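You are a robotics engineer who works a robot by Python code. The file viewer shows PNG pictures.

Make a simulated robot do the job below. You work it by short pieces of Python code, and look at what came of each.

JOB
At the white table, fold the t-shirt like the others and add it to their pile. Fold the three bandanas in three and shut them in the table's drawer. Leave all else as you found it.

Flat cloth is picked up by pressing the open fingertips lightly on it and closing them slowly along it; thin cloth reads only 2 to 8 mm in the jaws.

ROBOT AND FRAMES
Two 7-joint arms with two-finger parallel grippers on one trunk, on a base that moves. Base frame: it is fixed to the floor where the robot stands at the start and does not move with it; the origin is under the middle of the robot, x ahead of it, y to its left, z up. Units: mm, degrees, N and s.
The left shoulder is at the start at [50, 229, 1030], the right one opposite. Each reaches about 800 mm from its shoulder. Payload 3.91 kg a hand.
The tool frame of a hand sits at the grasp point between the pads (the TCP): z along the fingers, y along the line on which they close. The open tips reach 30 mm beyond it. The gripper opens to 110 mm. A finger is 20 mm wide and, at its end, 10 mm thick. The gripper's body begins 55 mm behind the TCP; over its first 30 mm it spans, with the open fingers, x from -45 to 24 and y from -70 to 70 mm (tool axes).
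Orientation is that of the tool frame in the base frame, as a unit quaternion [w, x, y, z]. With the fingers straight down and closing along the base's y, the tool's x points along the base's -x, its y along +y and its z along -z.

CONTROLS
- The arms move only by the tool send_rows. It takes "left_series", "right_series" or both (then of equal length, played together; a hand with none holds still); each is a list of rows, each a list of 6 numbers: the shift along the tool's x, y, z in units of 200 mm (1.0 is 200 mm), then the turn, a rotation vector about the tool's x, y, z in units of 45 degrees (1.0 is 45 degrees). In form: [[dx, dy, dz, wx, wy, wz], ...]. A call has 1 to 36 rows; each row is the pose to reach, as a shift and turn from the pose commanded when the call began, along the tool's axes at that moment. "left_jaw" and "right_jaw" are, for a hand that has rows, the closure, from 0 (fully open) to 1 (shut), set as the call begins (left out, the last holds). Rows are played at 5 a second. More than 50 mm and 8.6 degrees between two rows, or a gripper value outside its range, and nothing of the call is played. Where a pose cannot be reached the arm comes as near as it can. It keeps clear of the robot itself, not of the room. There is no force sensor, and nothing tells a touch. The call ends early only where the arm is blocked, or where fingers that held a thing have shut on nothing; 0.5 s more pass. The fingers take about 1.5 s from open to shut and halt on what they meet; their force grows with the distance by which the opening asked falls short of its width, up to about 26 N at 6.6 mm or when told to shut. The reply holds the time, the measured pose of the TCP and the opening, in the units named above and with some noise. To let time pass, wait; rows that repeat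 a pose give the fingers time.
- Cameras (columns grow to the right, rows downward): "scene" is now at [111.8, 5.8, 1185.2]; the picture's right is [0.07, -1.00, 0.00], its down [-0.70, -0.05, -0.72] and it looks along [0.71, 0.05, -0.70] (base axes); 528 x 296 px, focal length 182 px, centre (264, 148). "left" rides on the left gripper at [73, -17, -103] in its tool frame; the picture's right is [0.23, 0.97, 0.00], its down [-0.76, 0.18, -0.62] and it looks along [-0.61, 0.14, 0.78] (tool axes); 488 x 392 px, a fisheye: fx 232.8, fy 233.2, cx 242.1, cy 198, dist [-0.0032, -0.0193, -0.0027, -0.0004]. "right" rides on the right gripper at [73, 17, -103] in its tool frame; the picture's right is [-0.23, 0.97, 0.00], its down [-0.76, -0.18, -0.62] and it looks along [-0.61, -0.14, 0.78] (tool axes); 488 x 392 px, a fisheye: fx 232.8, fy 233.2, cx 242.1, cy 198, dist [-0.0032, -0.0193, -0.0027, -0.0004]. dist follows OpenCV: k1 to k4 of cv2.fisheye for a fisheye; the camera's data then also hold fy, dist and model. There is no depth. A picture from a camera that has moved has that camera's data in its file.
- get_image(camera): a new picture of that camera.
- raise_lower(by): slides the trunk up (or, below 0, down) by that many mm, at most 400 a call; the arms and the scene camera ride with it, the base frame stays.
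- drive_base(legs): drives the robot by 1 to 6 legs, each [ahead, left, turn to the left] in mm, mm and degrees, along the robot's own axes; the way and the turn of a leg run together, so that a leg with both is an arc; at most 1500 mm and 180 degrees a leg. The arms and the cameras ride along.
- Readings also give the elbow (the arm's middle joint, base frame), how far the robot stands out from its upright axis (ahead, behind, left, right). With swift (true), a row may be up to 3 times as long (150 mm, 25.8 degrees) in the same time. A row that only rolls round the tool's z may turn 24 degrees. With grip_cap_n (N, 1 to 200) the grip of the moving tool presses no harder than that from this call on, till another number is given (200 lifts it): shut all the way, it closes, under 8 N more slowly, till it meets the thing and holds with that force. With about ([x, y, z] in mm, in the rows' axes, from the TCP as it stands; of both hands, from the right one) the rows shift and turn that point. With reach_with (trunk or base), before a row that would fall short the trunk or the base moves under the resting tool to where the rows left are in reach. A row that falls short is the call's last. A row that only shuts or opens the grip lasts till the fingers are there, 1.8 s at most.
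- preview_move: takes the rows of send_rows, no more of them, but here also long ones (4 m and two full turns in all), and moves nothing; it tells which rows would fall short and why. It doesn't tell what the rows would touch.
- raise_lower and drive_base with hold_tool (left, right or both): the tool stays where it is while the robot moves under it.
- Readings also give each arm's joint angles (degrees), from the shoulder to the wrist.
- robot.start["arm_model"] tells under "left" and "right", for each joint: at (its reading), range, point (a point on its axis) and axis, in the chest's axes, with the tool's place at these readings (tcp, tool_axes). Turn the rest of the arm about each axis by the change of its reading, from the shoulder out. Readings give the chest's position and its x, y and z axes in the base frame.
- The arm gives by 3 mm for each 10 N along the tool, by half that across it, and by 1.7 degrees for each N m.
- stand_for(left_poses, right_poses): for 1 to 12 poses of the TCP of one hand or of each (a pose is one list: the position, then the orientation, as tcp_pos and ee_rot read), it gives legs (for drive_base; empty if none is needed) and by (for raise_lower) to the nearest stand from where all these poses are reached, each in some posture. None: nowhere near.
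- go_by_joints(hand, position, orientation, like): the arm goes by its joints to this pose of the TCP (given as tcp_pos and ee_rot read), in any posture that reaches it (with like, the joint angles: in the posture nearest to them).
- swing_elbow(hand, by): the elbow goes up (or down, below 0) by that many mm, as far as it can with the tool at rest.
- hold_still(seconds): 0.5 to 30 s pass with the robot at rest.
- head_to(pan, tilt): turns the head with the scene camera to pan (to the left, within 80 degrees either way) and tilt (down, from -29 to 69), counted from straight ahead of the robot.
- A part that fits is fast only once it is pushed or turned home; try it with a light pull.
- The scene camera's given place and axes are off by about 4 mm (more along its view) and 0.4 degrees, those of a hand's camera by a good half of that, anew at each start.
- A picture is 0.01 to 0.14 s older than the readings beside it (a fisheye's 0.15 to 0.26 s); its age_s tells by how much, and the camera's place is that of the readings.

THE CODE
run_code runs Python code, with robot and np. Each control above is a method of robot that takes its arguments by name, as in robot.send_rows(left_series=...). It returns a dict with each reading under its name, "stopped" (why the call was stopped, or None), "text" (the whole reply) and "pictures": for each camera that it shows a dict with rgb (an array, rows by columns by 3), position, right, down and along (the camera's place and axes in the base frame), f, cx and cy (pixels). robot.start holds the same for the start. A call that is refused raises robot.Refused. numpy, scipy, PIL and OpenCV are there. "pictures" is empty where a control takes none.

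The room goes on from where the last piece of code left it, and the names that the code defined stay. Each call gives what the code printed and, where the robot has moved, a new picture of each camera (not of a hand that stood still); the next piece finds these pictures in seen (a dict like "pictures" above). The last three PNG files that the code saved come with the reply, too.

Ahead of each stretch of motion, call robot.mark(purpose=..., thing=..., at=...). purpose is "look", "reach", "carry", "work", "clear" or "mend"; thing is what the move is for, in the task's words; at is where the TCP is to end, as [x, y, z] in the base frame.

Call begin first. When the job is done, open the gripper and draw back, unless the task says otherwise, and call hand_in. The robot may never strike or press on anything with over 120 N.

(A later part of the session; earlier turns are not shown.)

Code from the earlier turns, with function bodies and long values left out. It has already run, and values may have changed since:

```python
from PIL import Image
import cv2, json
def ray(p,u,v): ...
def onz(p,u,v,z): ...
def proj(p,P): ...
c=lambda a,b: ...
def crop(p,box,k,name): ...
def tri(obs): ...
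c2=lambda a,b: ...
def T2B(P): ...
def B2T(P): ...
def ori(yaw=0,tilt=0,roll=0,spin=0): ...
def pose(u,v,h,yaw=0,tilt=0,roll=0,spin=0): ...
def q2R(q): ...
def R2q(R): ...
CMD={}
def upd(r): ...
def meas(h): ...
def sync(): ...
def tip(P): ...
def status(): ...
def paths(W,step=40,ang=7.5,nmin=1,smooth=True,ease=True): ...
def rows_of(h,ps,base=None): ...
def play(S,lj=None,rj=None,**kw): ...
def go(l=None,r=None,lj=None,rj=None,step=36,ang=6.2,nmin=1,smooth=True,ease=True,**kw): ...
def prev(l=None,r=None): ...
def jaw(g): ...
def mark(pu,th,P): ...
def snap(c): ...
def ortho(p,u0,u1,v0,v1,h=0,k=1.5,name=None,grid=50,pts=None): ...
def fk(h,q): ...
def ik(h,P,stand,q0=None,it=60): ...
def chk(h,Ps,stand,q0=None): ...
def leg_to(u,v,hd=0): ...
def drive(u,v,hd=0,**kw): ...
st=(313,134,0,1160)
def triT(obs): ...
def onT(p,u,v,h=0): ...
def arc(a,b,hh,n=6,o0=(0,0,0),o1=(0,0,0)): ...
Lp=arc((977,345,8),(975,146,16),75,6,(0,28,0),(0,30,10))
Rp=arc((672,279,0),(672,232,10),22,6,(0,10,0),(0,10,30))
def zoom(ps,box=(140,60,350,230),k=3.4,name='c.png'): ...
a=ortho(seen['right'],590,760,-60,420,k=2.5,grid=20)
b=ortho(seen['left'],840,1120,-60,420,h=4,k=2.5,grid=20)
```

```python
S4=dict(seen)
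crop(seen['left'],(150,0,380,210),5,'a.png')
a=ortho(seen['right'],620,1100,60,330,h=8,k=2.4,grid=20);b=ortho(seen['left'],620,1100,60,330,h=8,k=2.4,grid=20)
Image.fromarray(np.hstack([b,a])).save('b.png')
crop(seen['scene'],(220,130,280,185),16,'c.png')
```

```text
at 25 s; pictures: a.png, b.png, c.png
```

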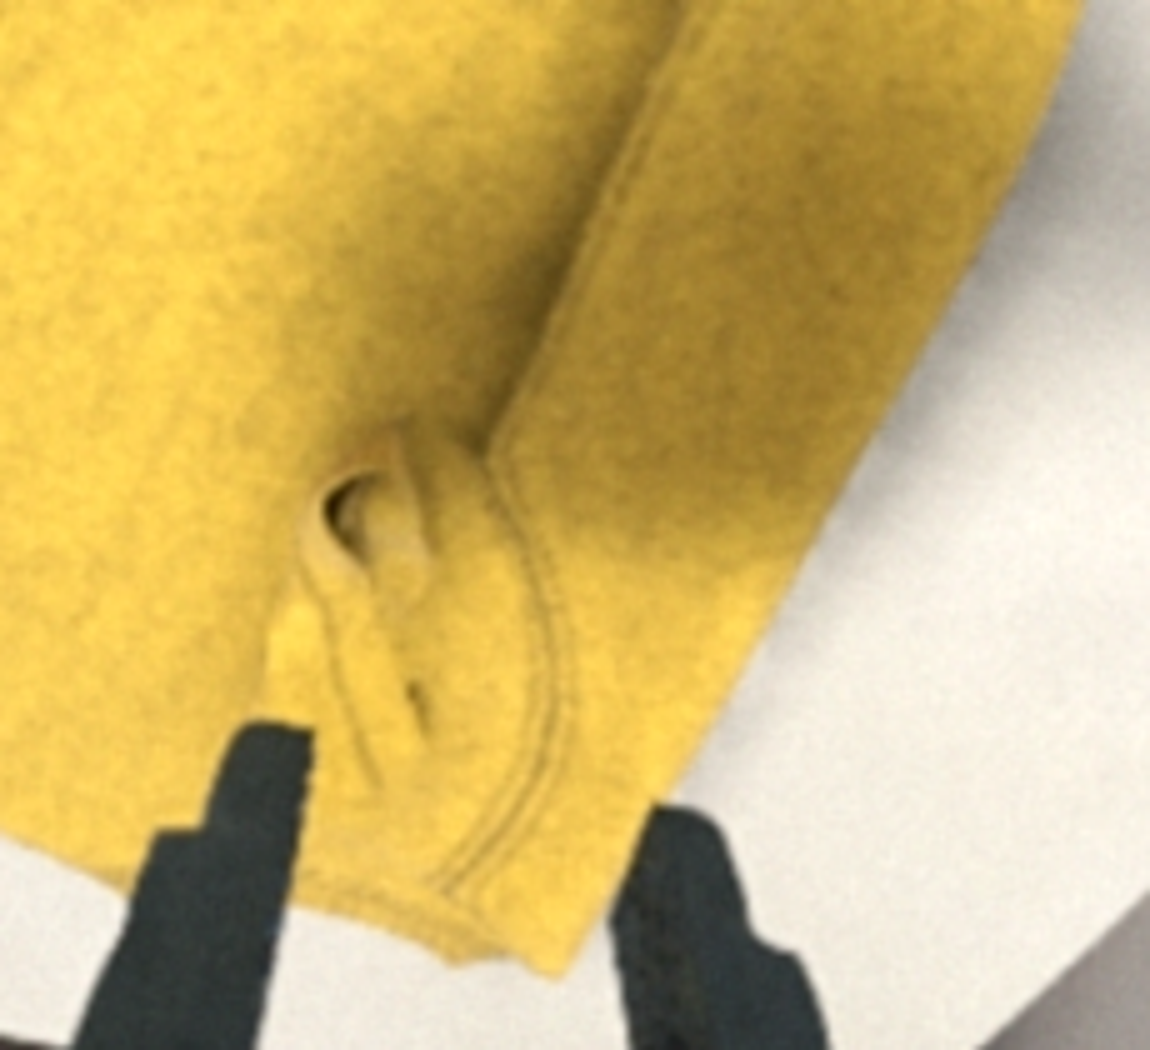

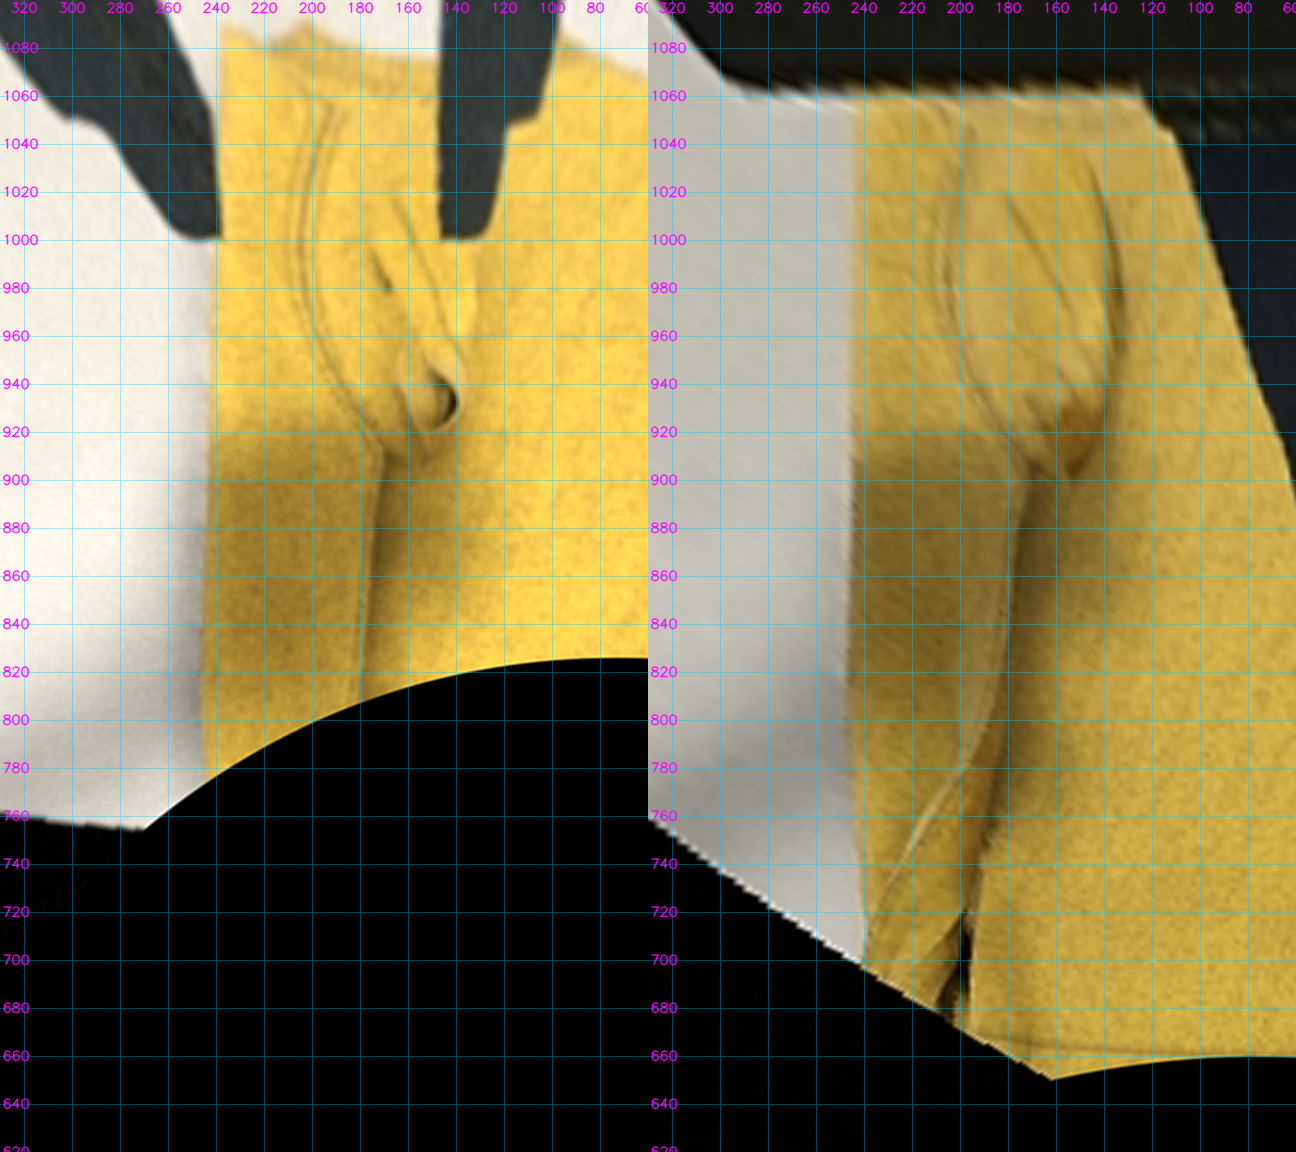

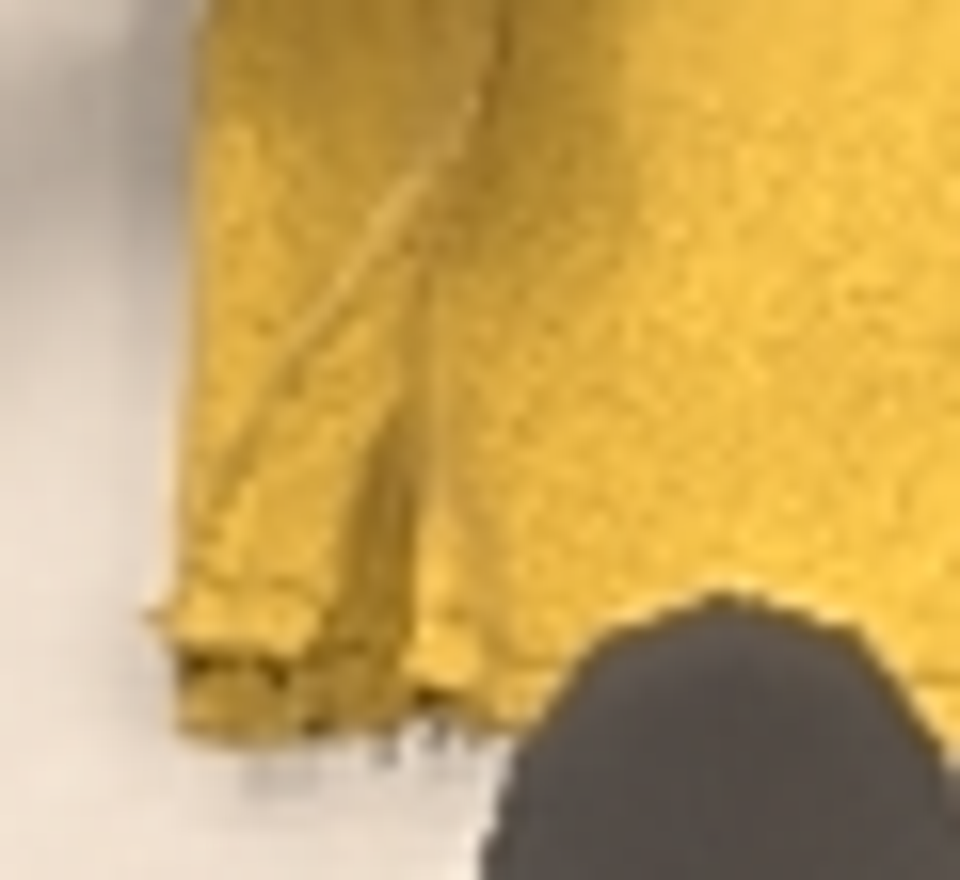

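```python
mark('mend','the t-shirt',pose(668,222,45,0,20))
go(l=[pose(668,222,45,0,20)],r=[pose(975,-65,45,0,28)],lj=jaw(30),rj=jaw(30));status()
S5=dict(seen)
pl=snap('left');crop(pl,(140,20,380,220),5,'a.png')
ortho(pl,620,820,120,300,h=8,k=4.5,grid=20,name='b.png')
ortho(snap('right'),860,1080,-130,100,h=3,k=4,grid=20,name='c.png')
```

```text
left tip [668.4 221.3  44.3] cmd [668. 222.  45.] dang 0.3 gap 30.1 q [69, 34, -90, 132, -130, 95, -84] elb [614. 522. 243.]
right tip [975.  -65.1  43.7] cmd [975. -65.  45.] dang 0.3 gap 29.9 q [78, 31, -89, 71, -118, 62, -133] elb [ 633. -241.  282.]
base [313. 134.] hd 0.1 chest z 1161.5 t 26.4 stopped None
at 26 s; pictures: scene, right, left, a.png, b.png, c.png
```

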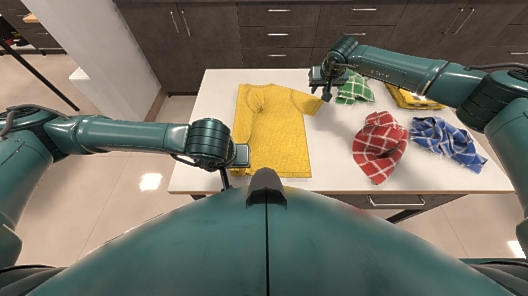

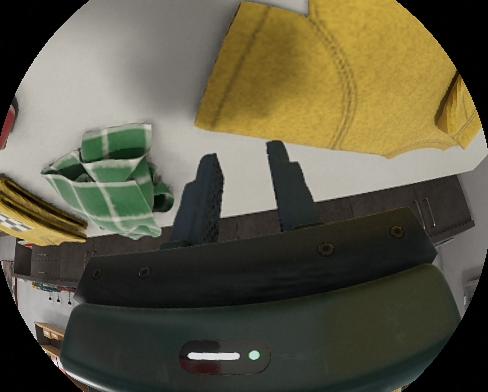

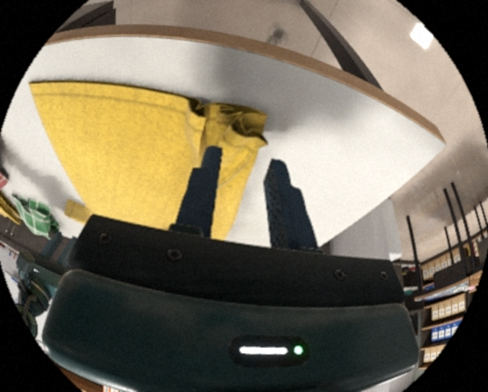

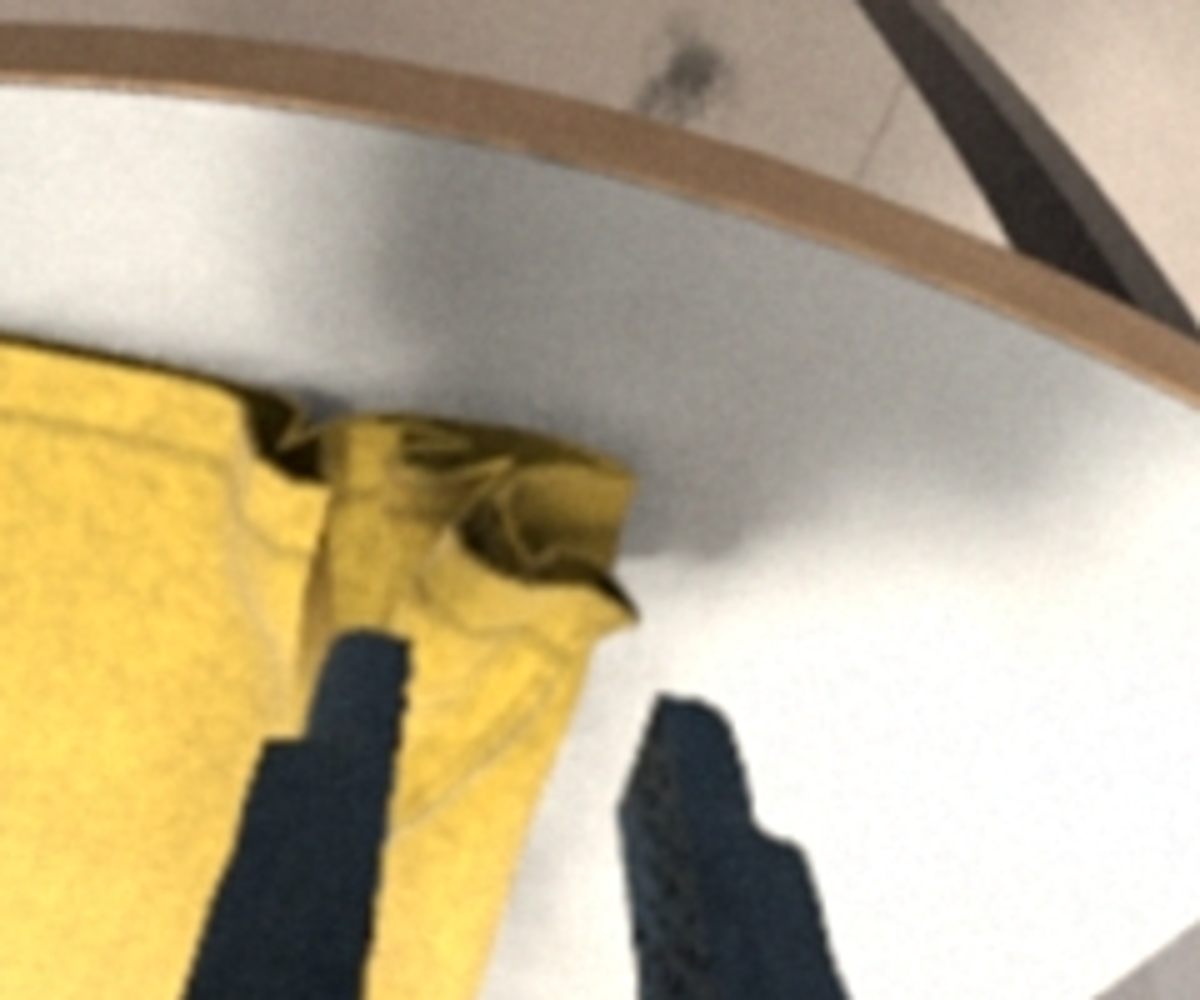

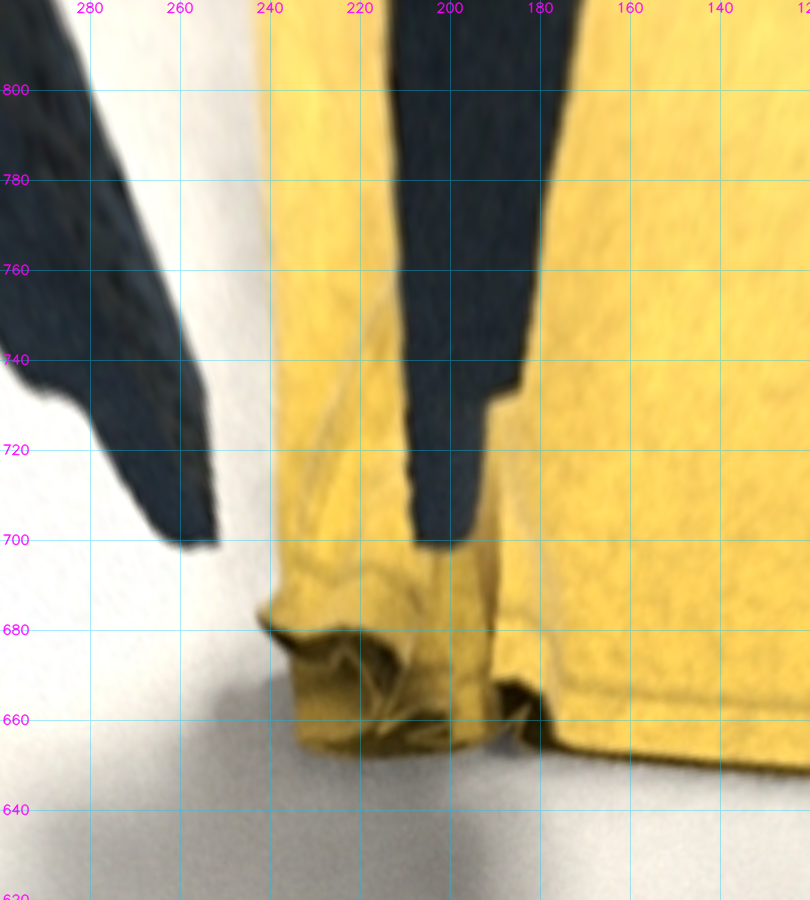

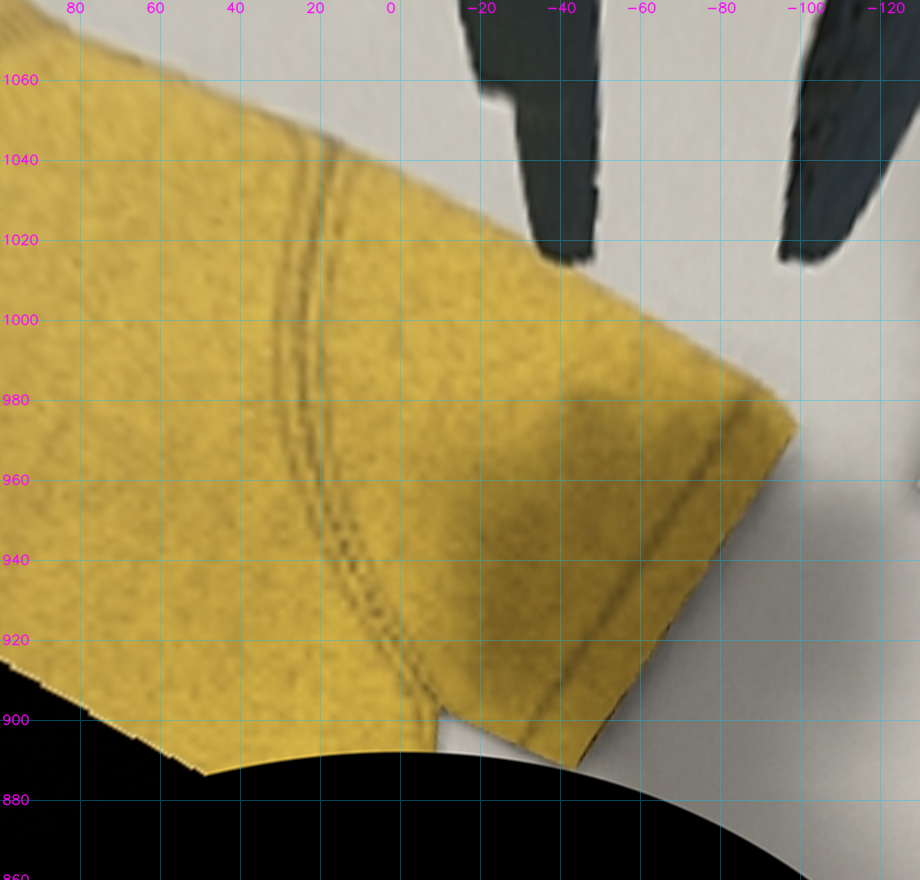

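```python
print(triT([(pl,140+637/5-.5,20+617/5-.5),(S4['scene'],220+150/16-.5,130+618/16-.5)]))
mark('mend','the t-shirt',pose(666,140,14,0,15))
go(l=[pose(666,272,40,0,15),pose(666,268,19,0,15),pose(666,215,20,0,15),pose(666,175,16,0,15),pose(666,135,15,0,15),pose(668,110,45,0,15)],step=[30,15,18,18,18,25]);status()
pl=snap('left');crop(pl,(180,20,460,220),4,'a.png')
ortho(pl,620,820,-40,300,h=6,k=3.5,grid=20,name='b.png')
```

```text
(array([660.3, 233. ,  31.7]), [2.8, 2.8])
left tip [668.1 109.4  44.3] cmd [668. 110.  45.] dang 0.3 gap 30.1 q [70, 12, -88, 115, -124, 99, -80] elb [653. 406. 231.]
right tip [974.8 -65.1  44. ] cmd [975. -65.  45.] dang 0.3 gap 29.9 q [78, 32, -89, 72, -118, 62, -133] elb [ 632. -240.  282.]
base [313. 134.] hd 0.1 chest z 1161.4 t 29.5 stopped None
at 29 s; pictures: scene, left, a.png, b.png
```

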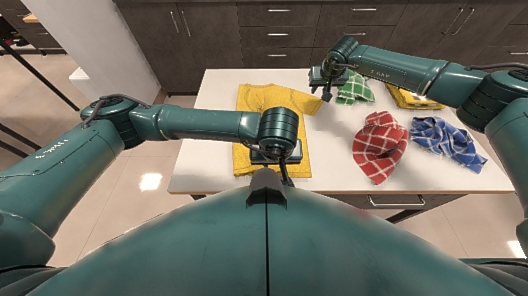

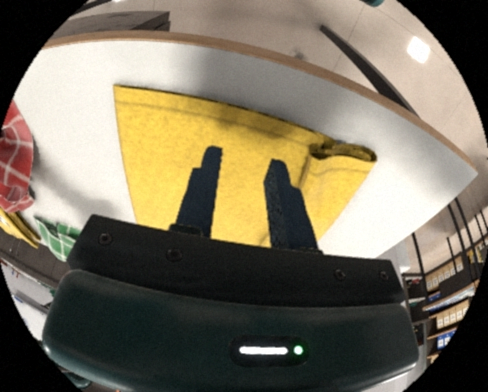

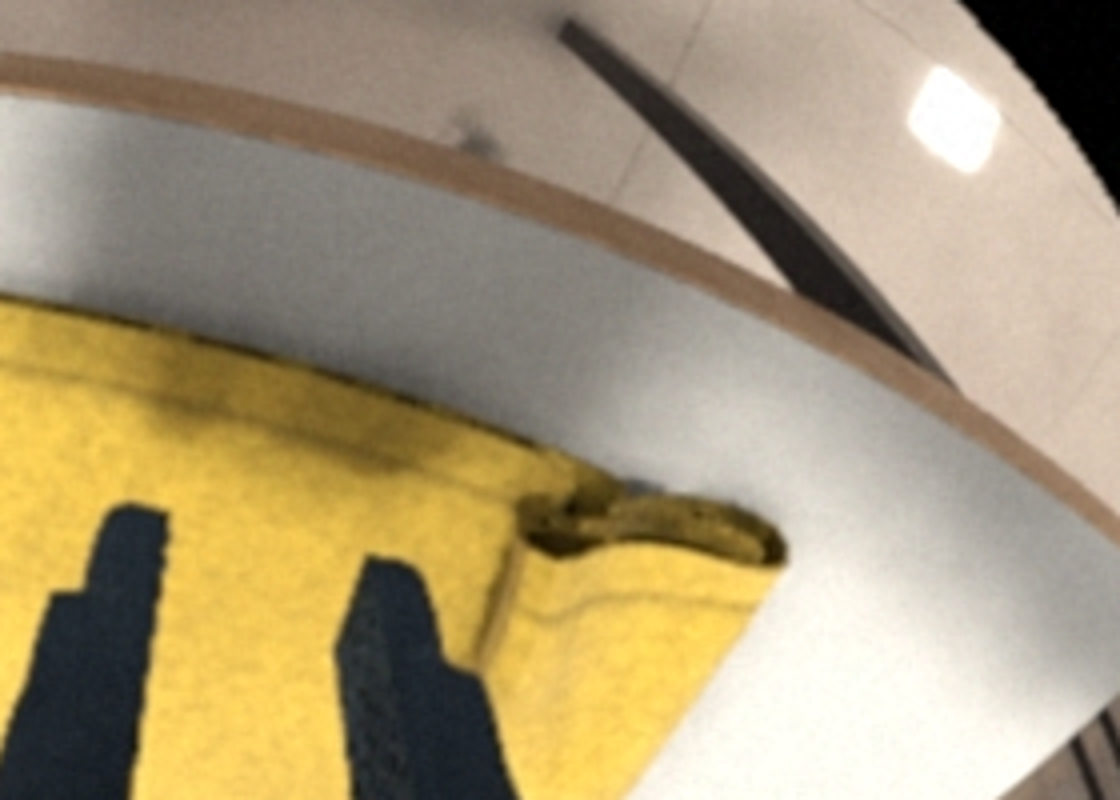

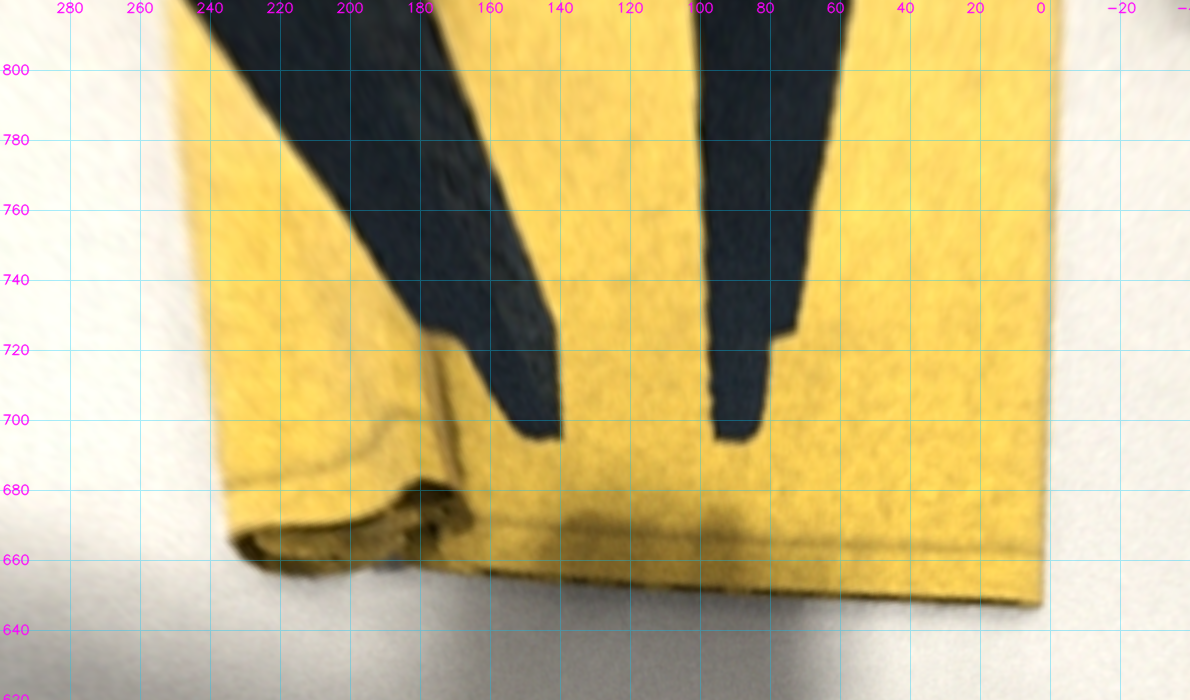

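```python
mark('mend','the t-shirt',pose(672,181,3,0,10,2.5))
go(l=[pose(672,175,40,0,10,2.5),pose(672,181,25,0,10,2.5),pose(672,181,2,0,10,2.5)],lj=jaw(52),step=[30,20,10]);status()
pl=snap('left');crop(pl,(100,20,380,220),4,'a.png')
```

```text
left tip [672.1 180.3   4.2] cmd [672. 181.   2.] dang 0.3 gap 52.1 q [66, 24, -90, 118, -124, 95, -88] elb [630. 471. 220.]
right tip [974.4 -65.2  44.9] cmd [975. -65.  45.] dang 0.3 gap 29.9 q [78, 32, -89, 72, -118, 62, -133] elb [ 632. -241.  282.]
base [313. 134.] hd 0.1 chest z 1161.3 t 30.9 stopped None
at 31 s; pictures: scene, left, a.png
```

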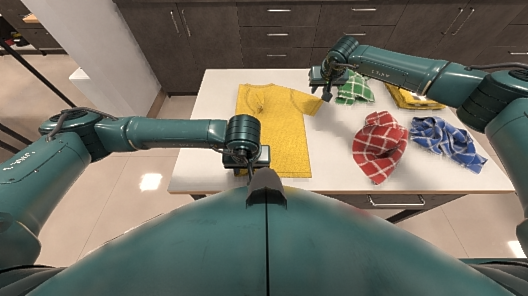

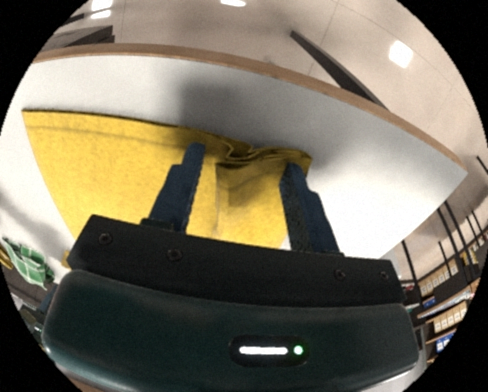

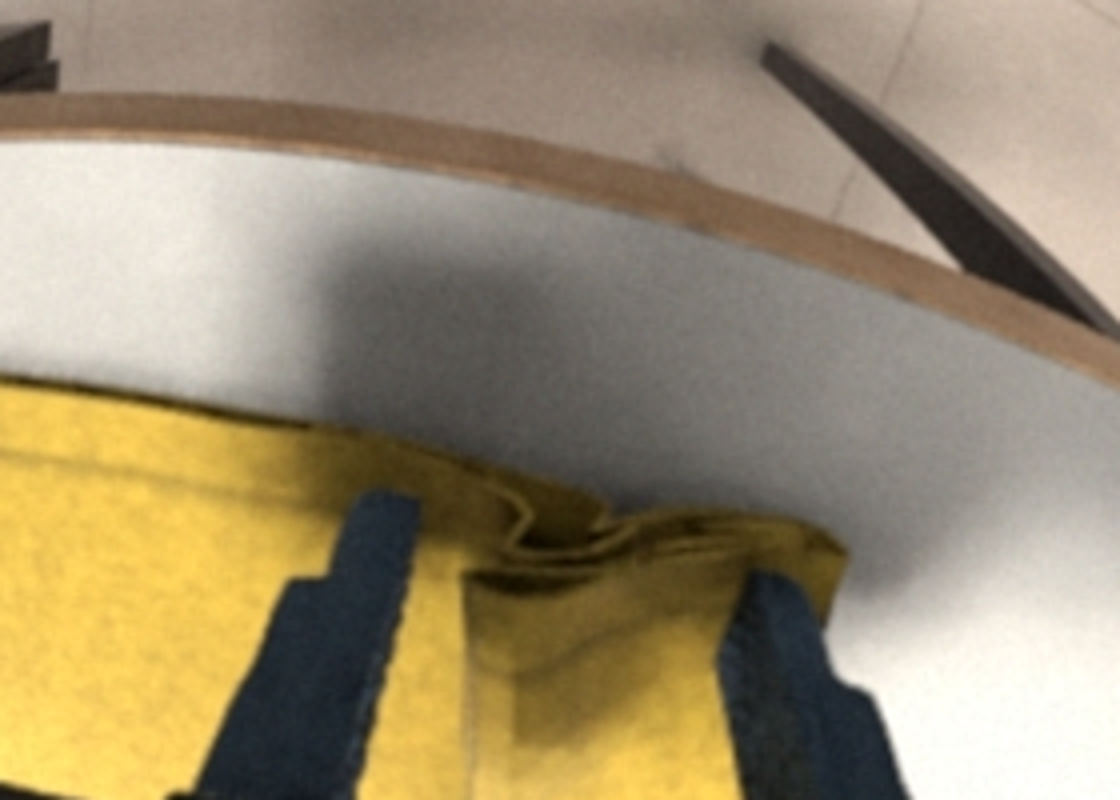

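```python
go(l=pose(672,181,1.5,0,10,2.5),lj=jaw(76),nmin=3);status()
pl=snap('left');crop(pl,(100,20,380,220),4,'a.png')
ortho(pl,620,820,-40,300,h=3,k=3.5,grid=20,name='b.png')
```

```text
left tip [672.5 180.1   4. ] cmd [672.  181.    1.5] dang 0.4 gap 75.6 q [66, 24, -90, 118, -123, 94, -88] elb [631. 472. 220.]
right tip [974.5 -65.   44.5] cmd [975. -65.  45.] dang 0.3 gap 29.9 q [78, 32, -89, 72, -118, 62, -133] elb [ 632. -240.  282.]
base [313. 134.] hd 0.1 chest z 1161.0 t 32.0 stopped None
at 32 s; pictures: scene, left, a.png, b.png
```

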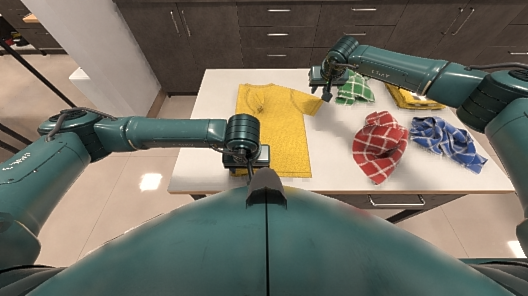

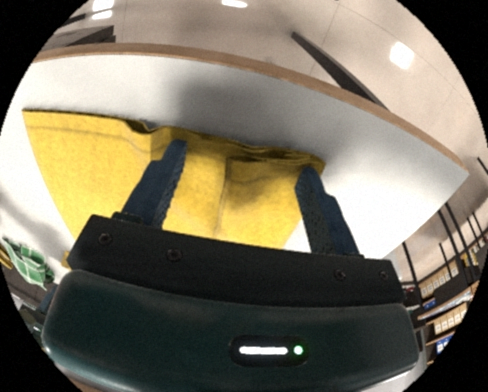

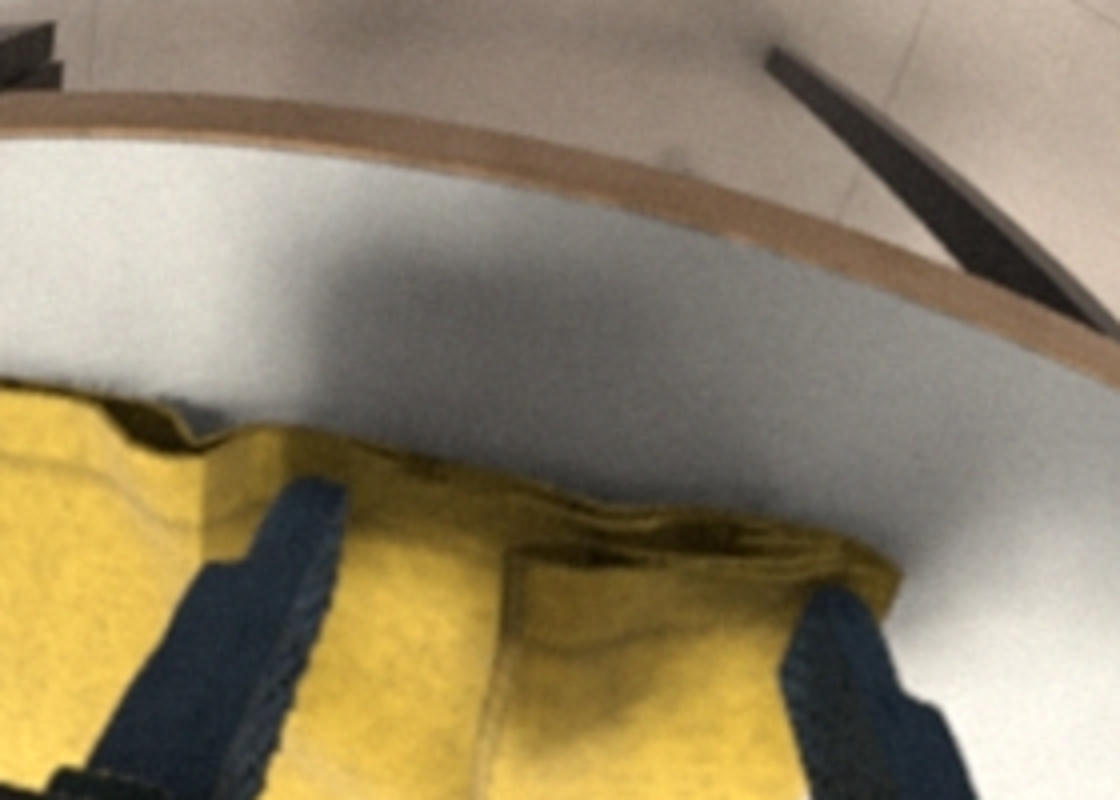

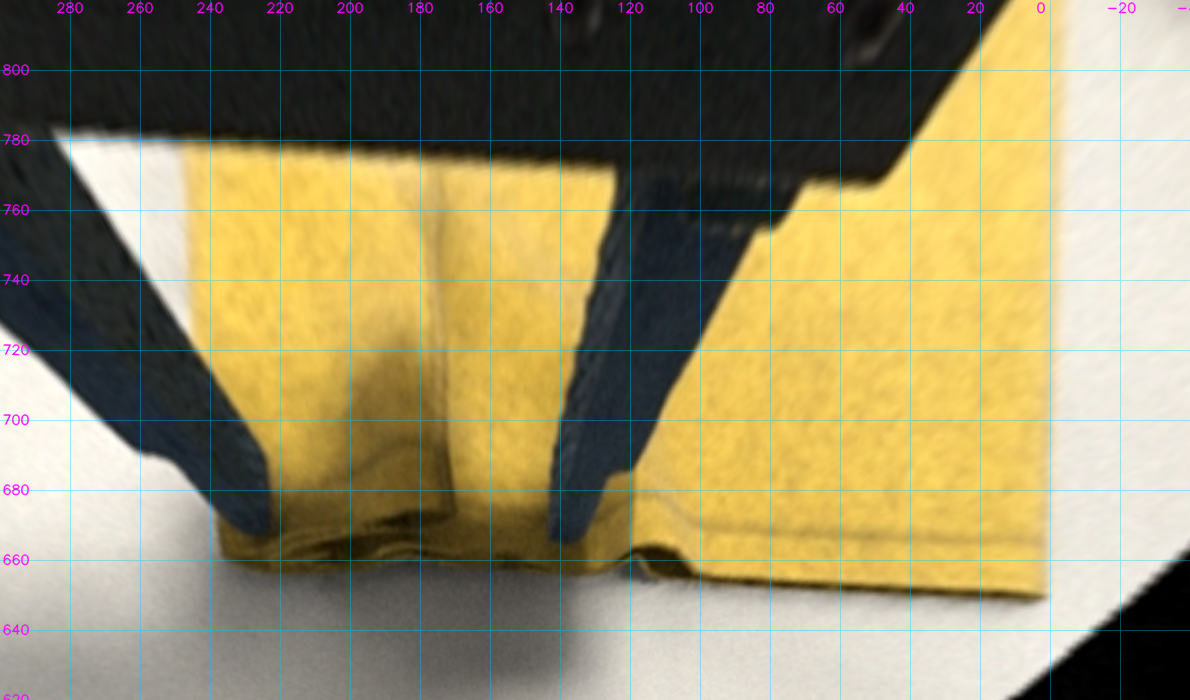

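```python
chk('right',[pose(968,-72,5,0,28),pose(968,176,14,0,35),pose(960,220,14,0,38)],st)
chk('left',[pose(666,21,3,0,10),pose(666,110,14,0,10)],st)
mark('reach','the t-shirt',pose(667,21,0,0,10))
go(l=pose(672,178,30,0,10,0),step=20)
go(l=[pose(668,50,35,0,10),pose(667,22,22,0,10),pose(667,21,0.5,0,10)],r=[pose(971,-70,30,0,28),pose(970,-72,20,0,28),pose(970,-72,2,0,28)],lj=jaw(29),rj=jaw(29),step=[36,20,9]);status()
zoom([snap('left'),snap('right')])
```

```text
right [968. -72.   5.] err 0 [75, 32, -90, 71, -120, 58, -132] elb [ 626. -243.  264.] wr [865. -72. 199.]
right [968. 176.  14.] err 0 [75, -4, -92, 51, -134, 62, -113] elb [660. -56. 254.] wr [842. 176. 194.]
right [960. 220.  14.] err 0 [74, -11, -94, 45, -137, 61, -109] elb [652. -18. 251.] wr [824. 220. 187.]
left [666.  21.   3.] err 0 [66, -4, -89, 93, -124, 95, -84] elb [644. 321. 209.] wr [628.  21. 220.]
left [666. 110.  14.] err 0 [66, 12, -88, 110, -123, 96, -84] elb [645. 410. 213.] wr [628. 110. 231.]
left tip [666.9  19.7   2.7] cmd [667.   21.    0.5] dang 0.2 gap 29.0 q [67, -4, -91, 93, -123, 94, -84] elb [647. 319. 215.]
right tip [969.8 -72.    1.4] cmd [970. -72.   2.] dang 0.4 gap 28.9 q [74, 32, -90, 70, -121, 57, -132] elb [ 628. -240.  263.]
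base [313. 134.] hd 0.1 chest z 1161.7 t 35.4 stopped None
at 35 s; pictures: scene, right, left, c.png
```

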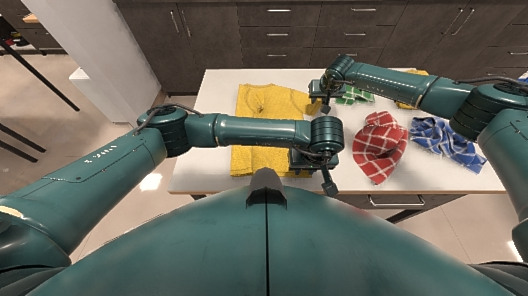

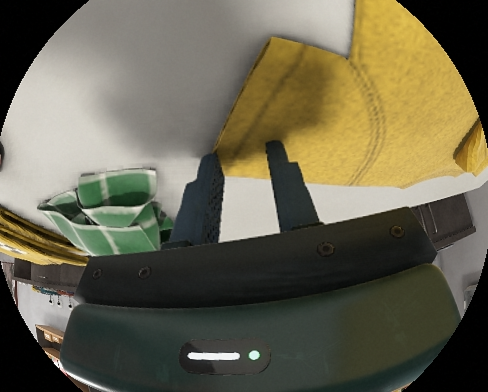

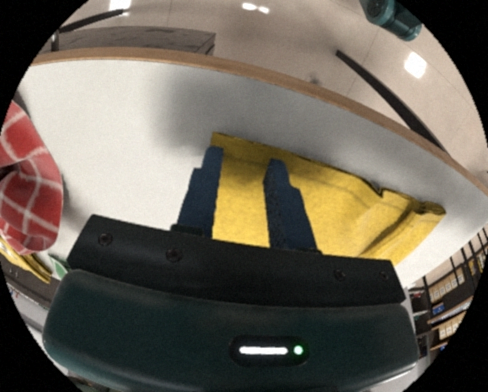

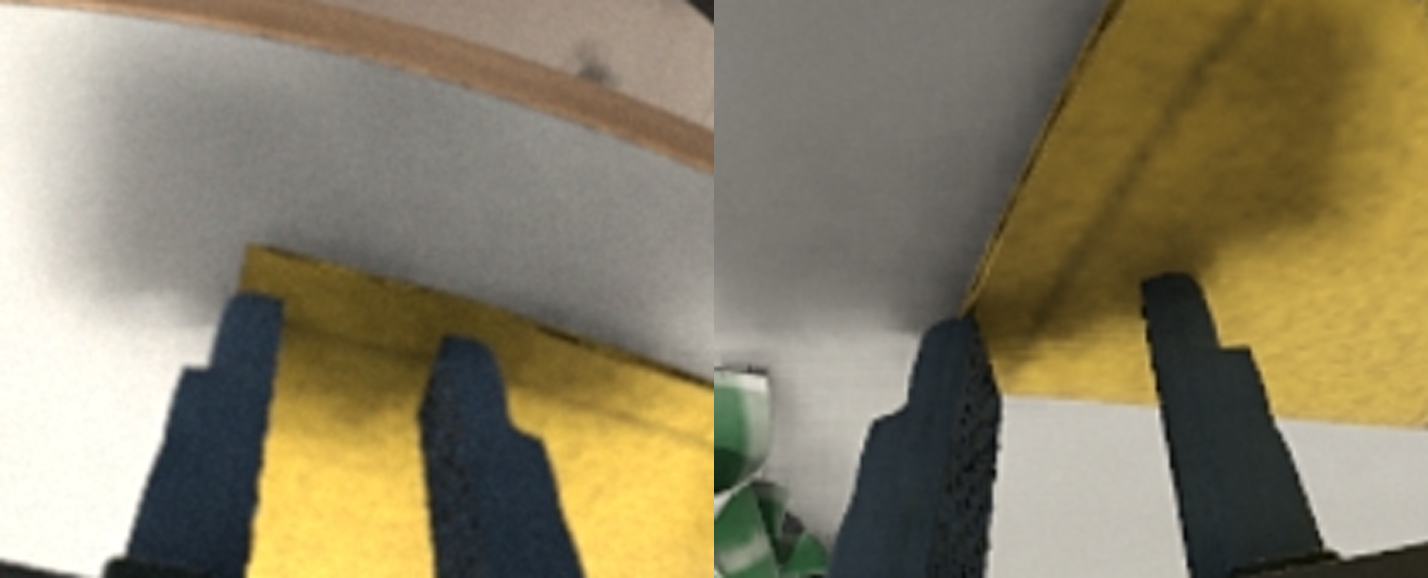

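```python
go(r=[pose(970,-67,2,0,28),pose(970,-67,-3.5,0,28)],step=6);status()
if tip(meas('right'))[2]>-2.5:
    mark('work','the t-shirt',pose(970,-67,-3,0,28))
    go(l=pose(667,21,0.5,0,10),r=CMD['right'],lj=1,rj=1,nmin=2,grip_cap_n=7);status()
zoom([snap('left'),snap('right')])
```

```text
left tip [666.8  19.7   2.7] cmd [667.   21.    0.5] dang 0.2 gap 29.0 q [67, -4, -91, 93, -123, 94, -84] elb [647. 319. 215.]
right tip [970.5 -67.5  -0. ] cmd [970.  -67.   -3.5] dang 0.4 gap 28.9 q [74, 31, -90, 69, -121, 57, -132] elb [ 630. -237.  262.]
base [313. 134.] hd 0.1 chest z 1161.5 t 36.0 stopped None
left tip [666.8  19.6   2.7] cmd [667.   21.    0.5] dang 0.2 gap 4.6 q [67, -4, -91, 93, -123, 93, -84] elb [647. 319. 216.]
right tip [970.7 -67.    0. ] cmd [970.  -67.   -3.5] dang 0.5 gap 2.0 q [74, 31, -90, 69, -121, 57, -132] elb [ 630. -237.  262.]
base [313. 134.] hd 0.1 chest z 1161.4 t 38.7 stopped None
at 39 s; pictures: scene, right, left, c.png
```

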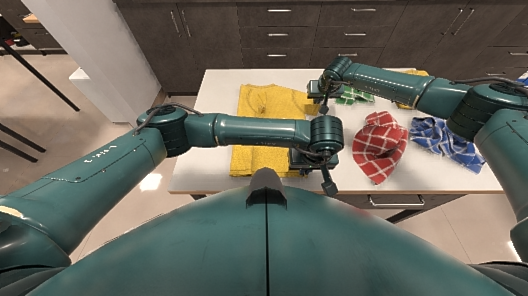

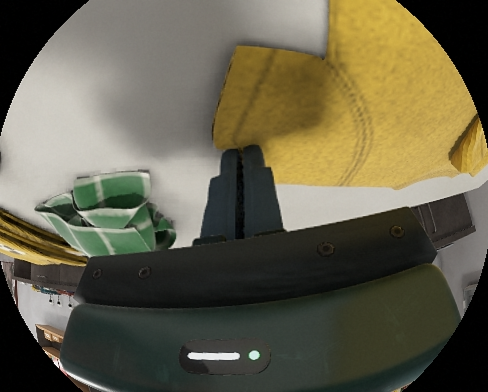

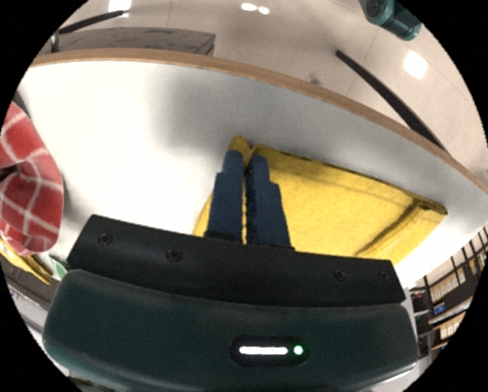

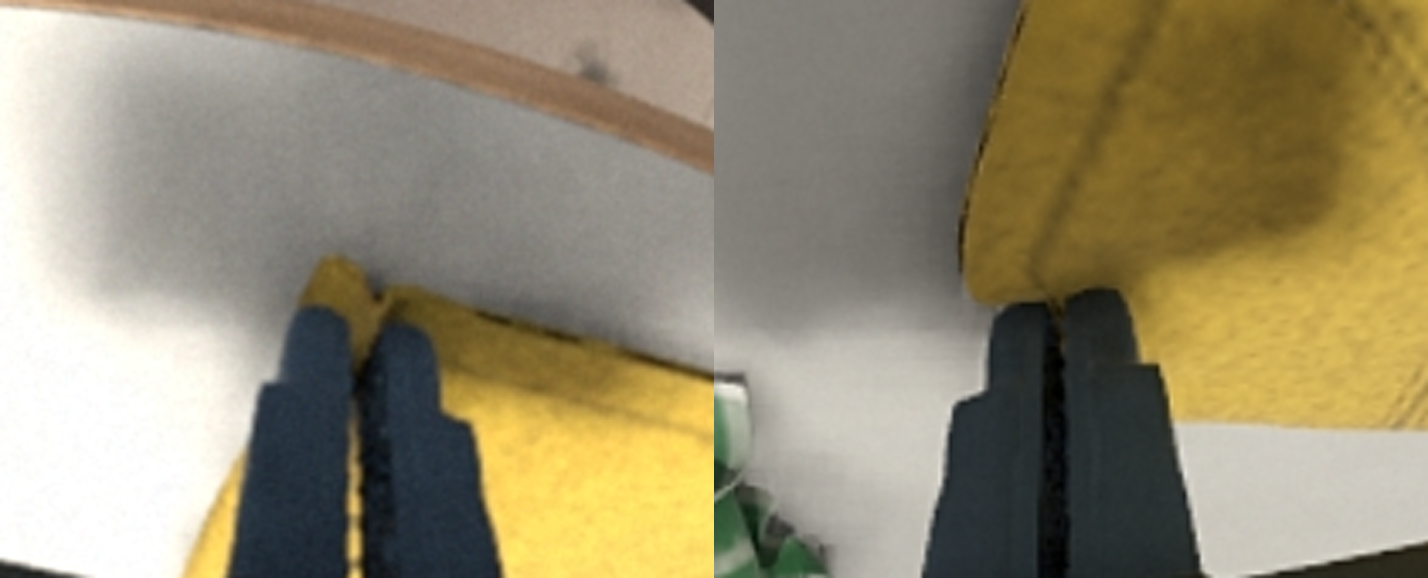

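```python
a=ortho(seen['left'],600,780,-100,320,h=2,k=2.5,grid=20);b=ortho(seen['right'],840,1120,-100,320,h=-2,k=2.5,grid=20)
Image.fromarray(np.vstack([b,a])).save('a.png')
ortho(seen['scene'],600,1150,-150,350,h=3,k=2,name='b.png')
```

```text
at 39 s; pictures: a.png, b.png
```

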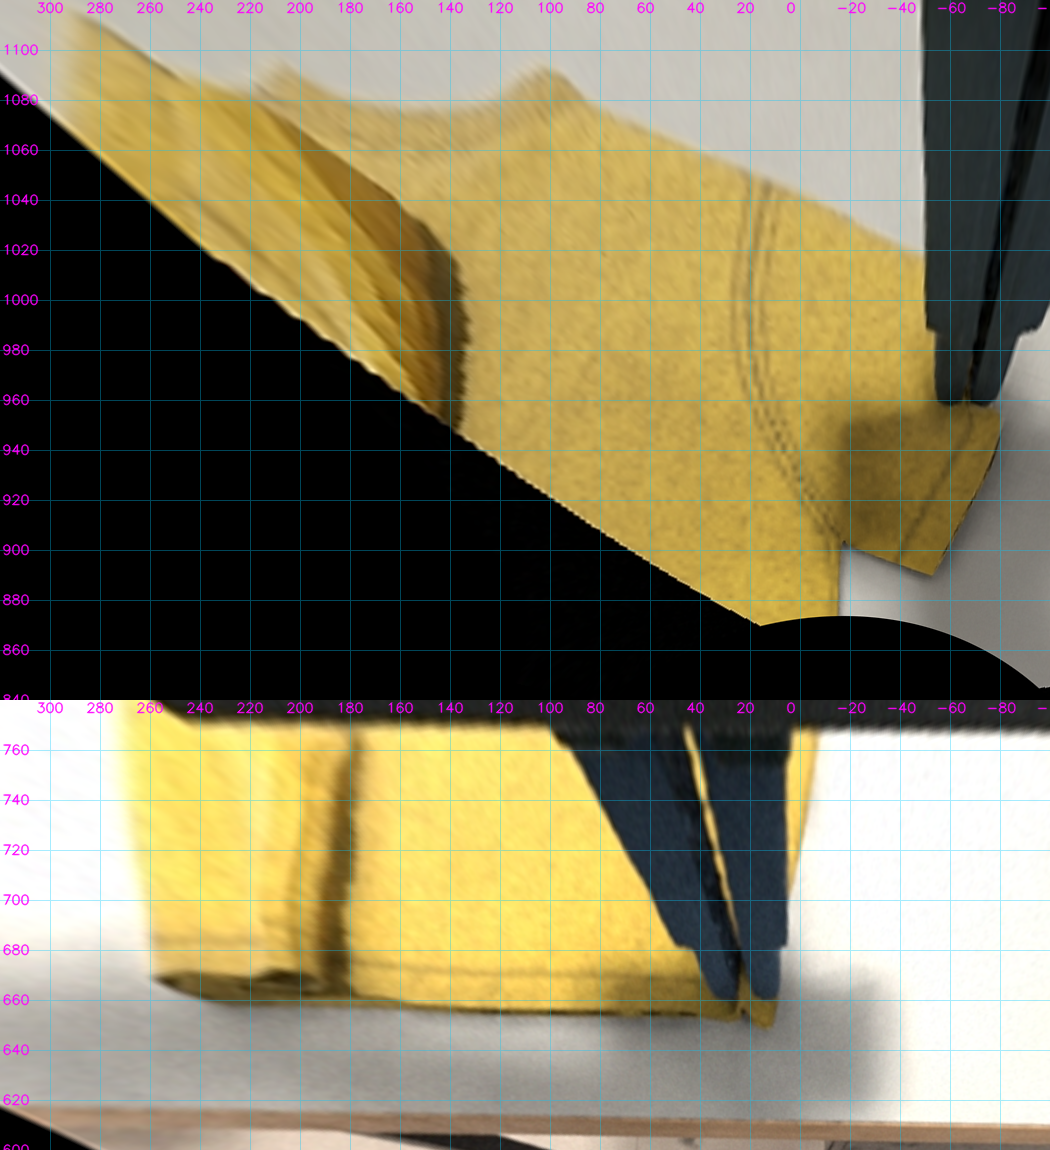

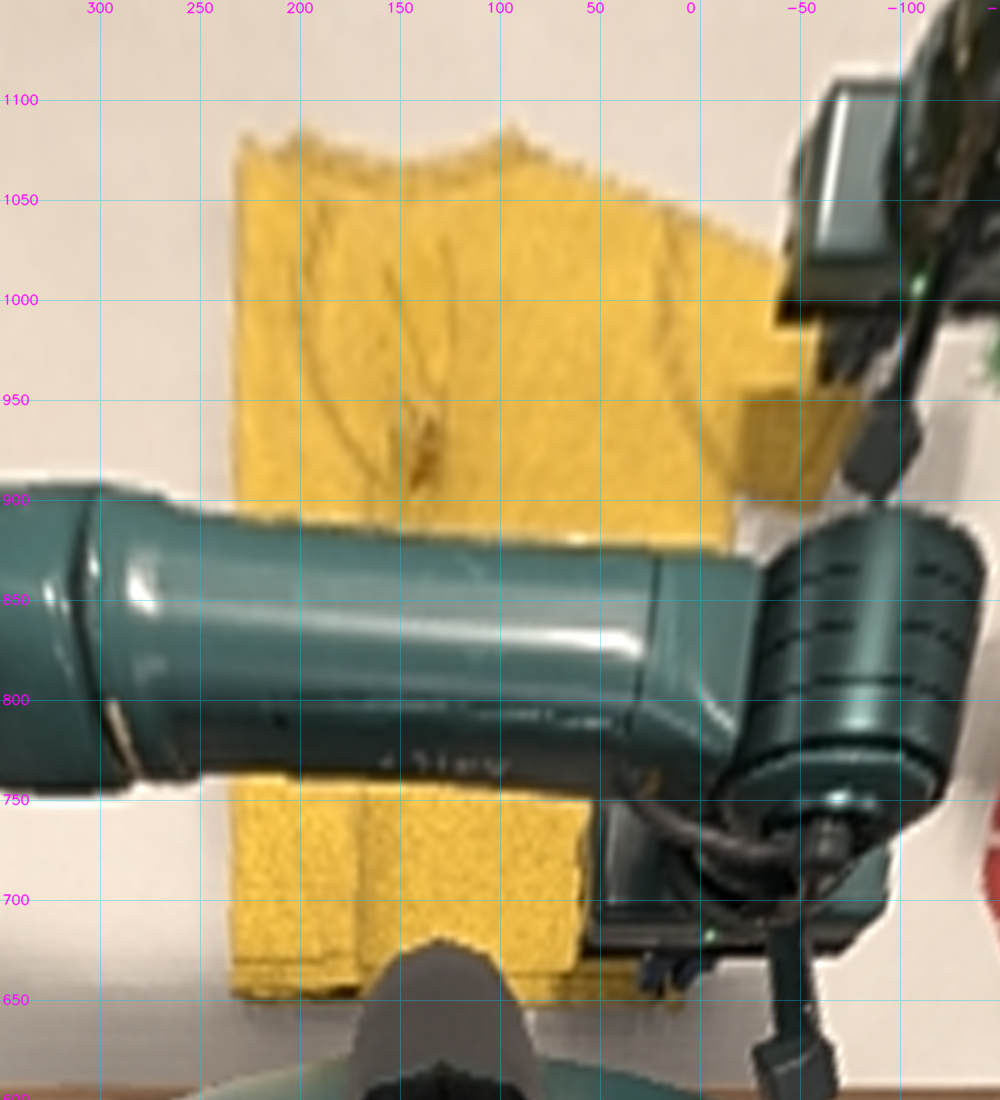

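```python
Rp=arc((970,-67,0),(972,178,26),100,6,(0,28,0),(0,35,0))
Lp=arc((667,20,3),(667,93,14),33,6,(0,10,0),(0,10,-8))
mark('work','the t-shirt',Rp[-1])
go(l=Lp,r=Rp,lj=1,rj=1,step=24,grip_cap_n=20);status()
zoom([snap('left'),snap('right')])
ortho(snap('scene'),600,1150,-150,350,h=3,k=2,name='b.png')
```

```text
left tip [667.6  91.8  13. ] cmd [667.  93.  14.] dang 0.2 gap 3.7 q [65, 15, -88, 112, -125, 88, -85] elb [641. 422. 209.]
right tip [972.7 177.9  24.9] cmd [972. 178.  26.] dang 0.1 gap 1.7 q [77, -4, -94, 50, -130, 62, -114] elb [663. -52. 265.]
base [313. 134.] hd 0.1 chest z 1160.2 t 42.5 stopped None
at 43 s; pictures: scene, right, left, c.png, b.png
```

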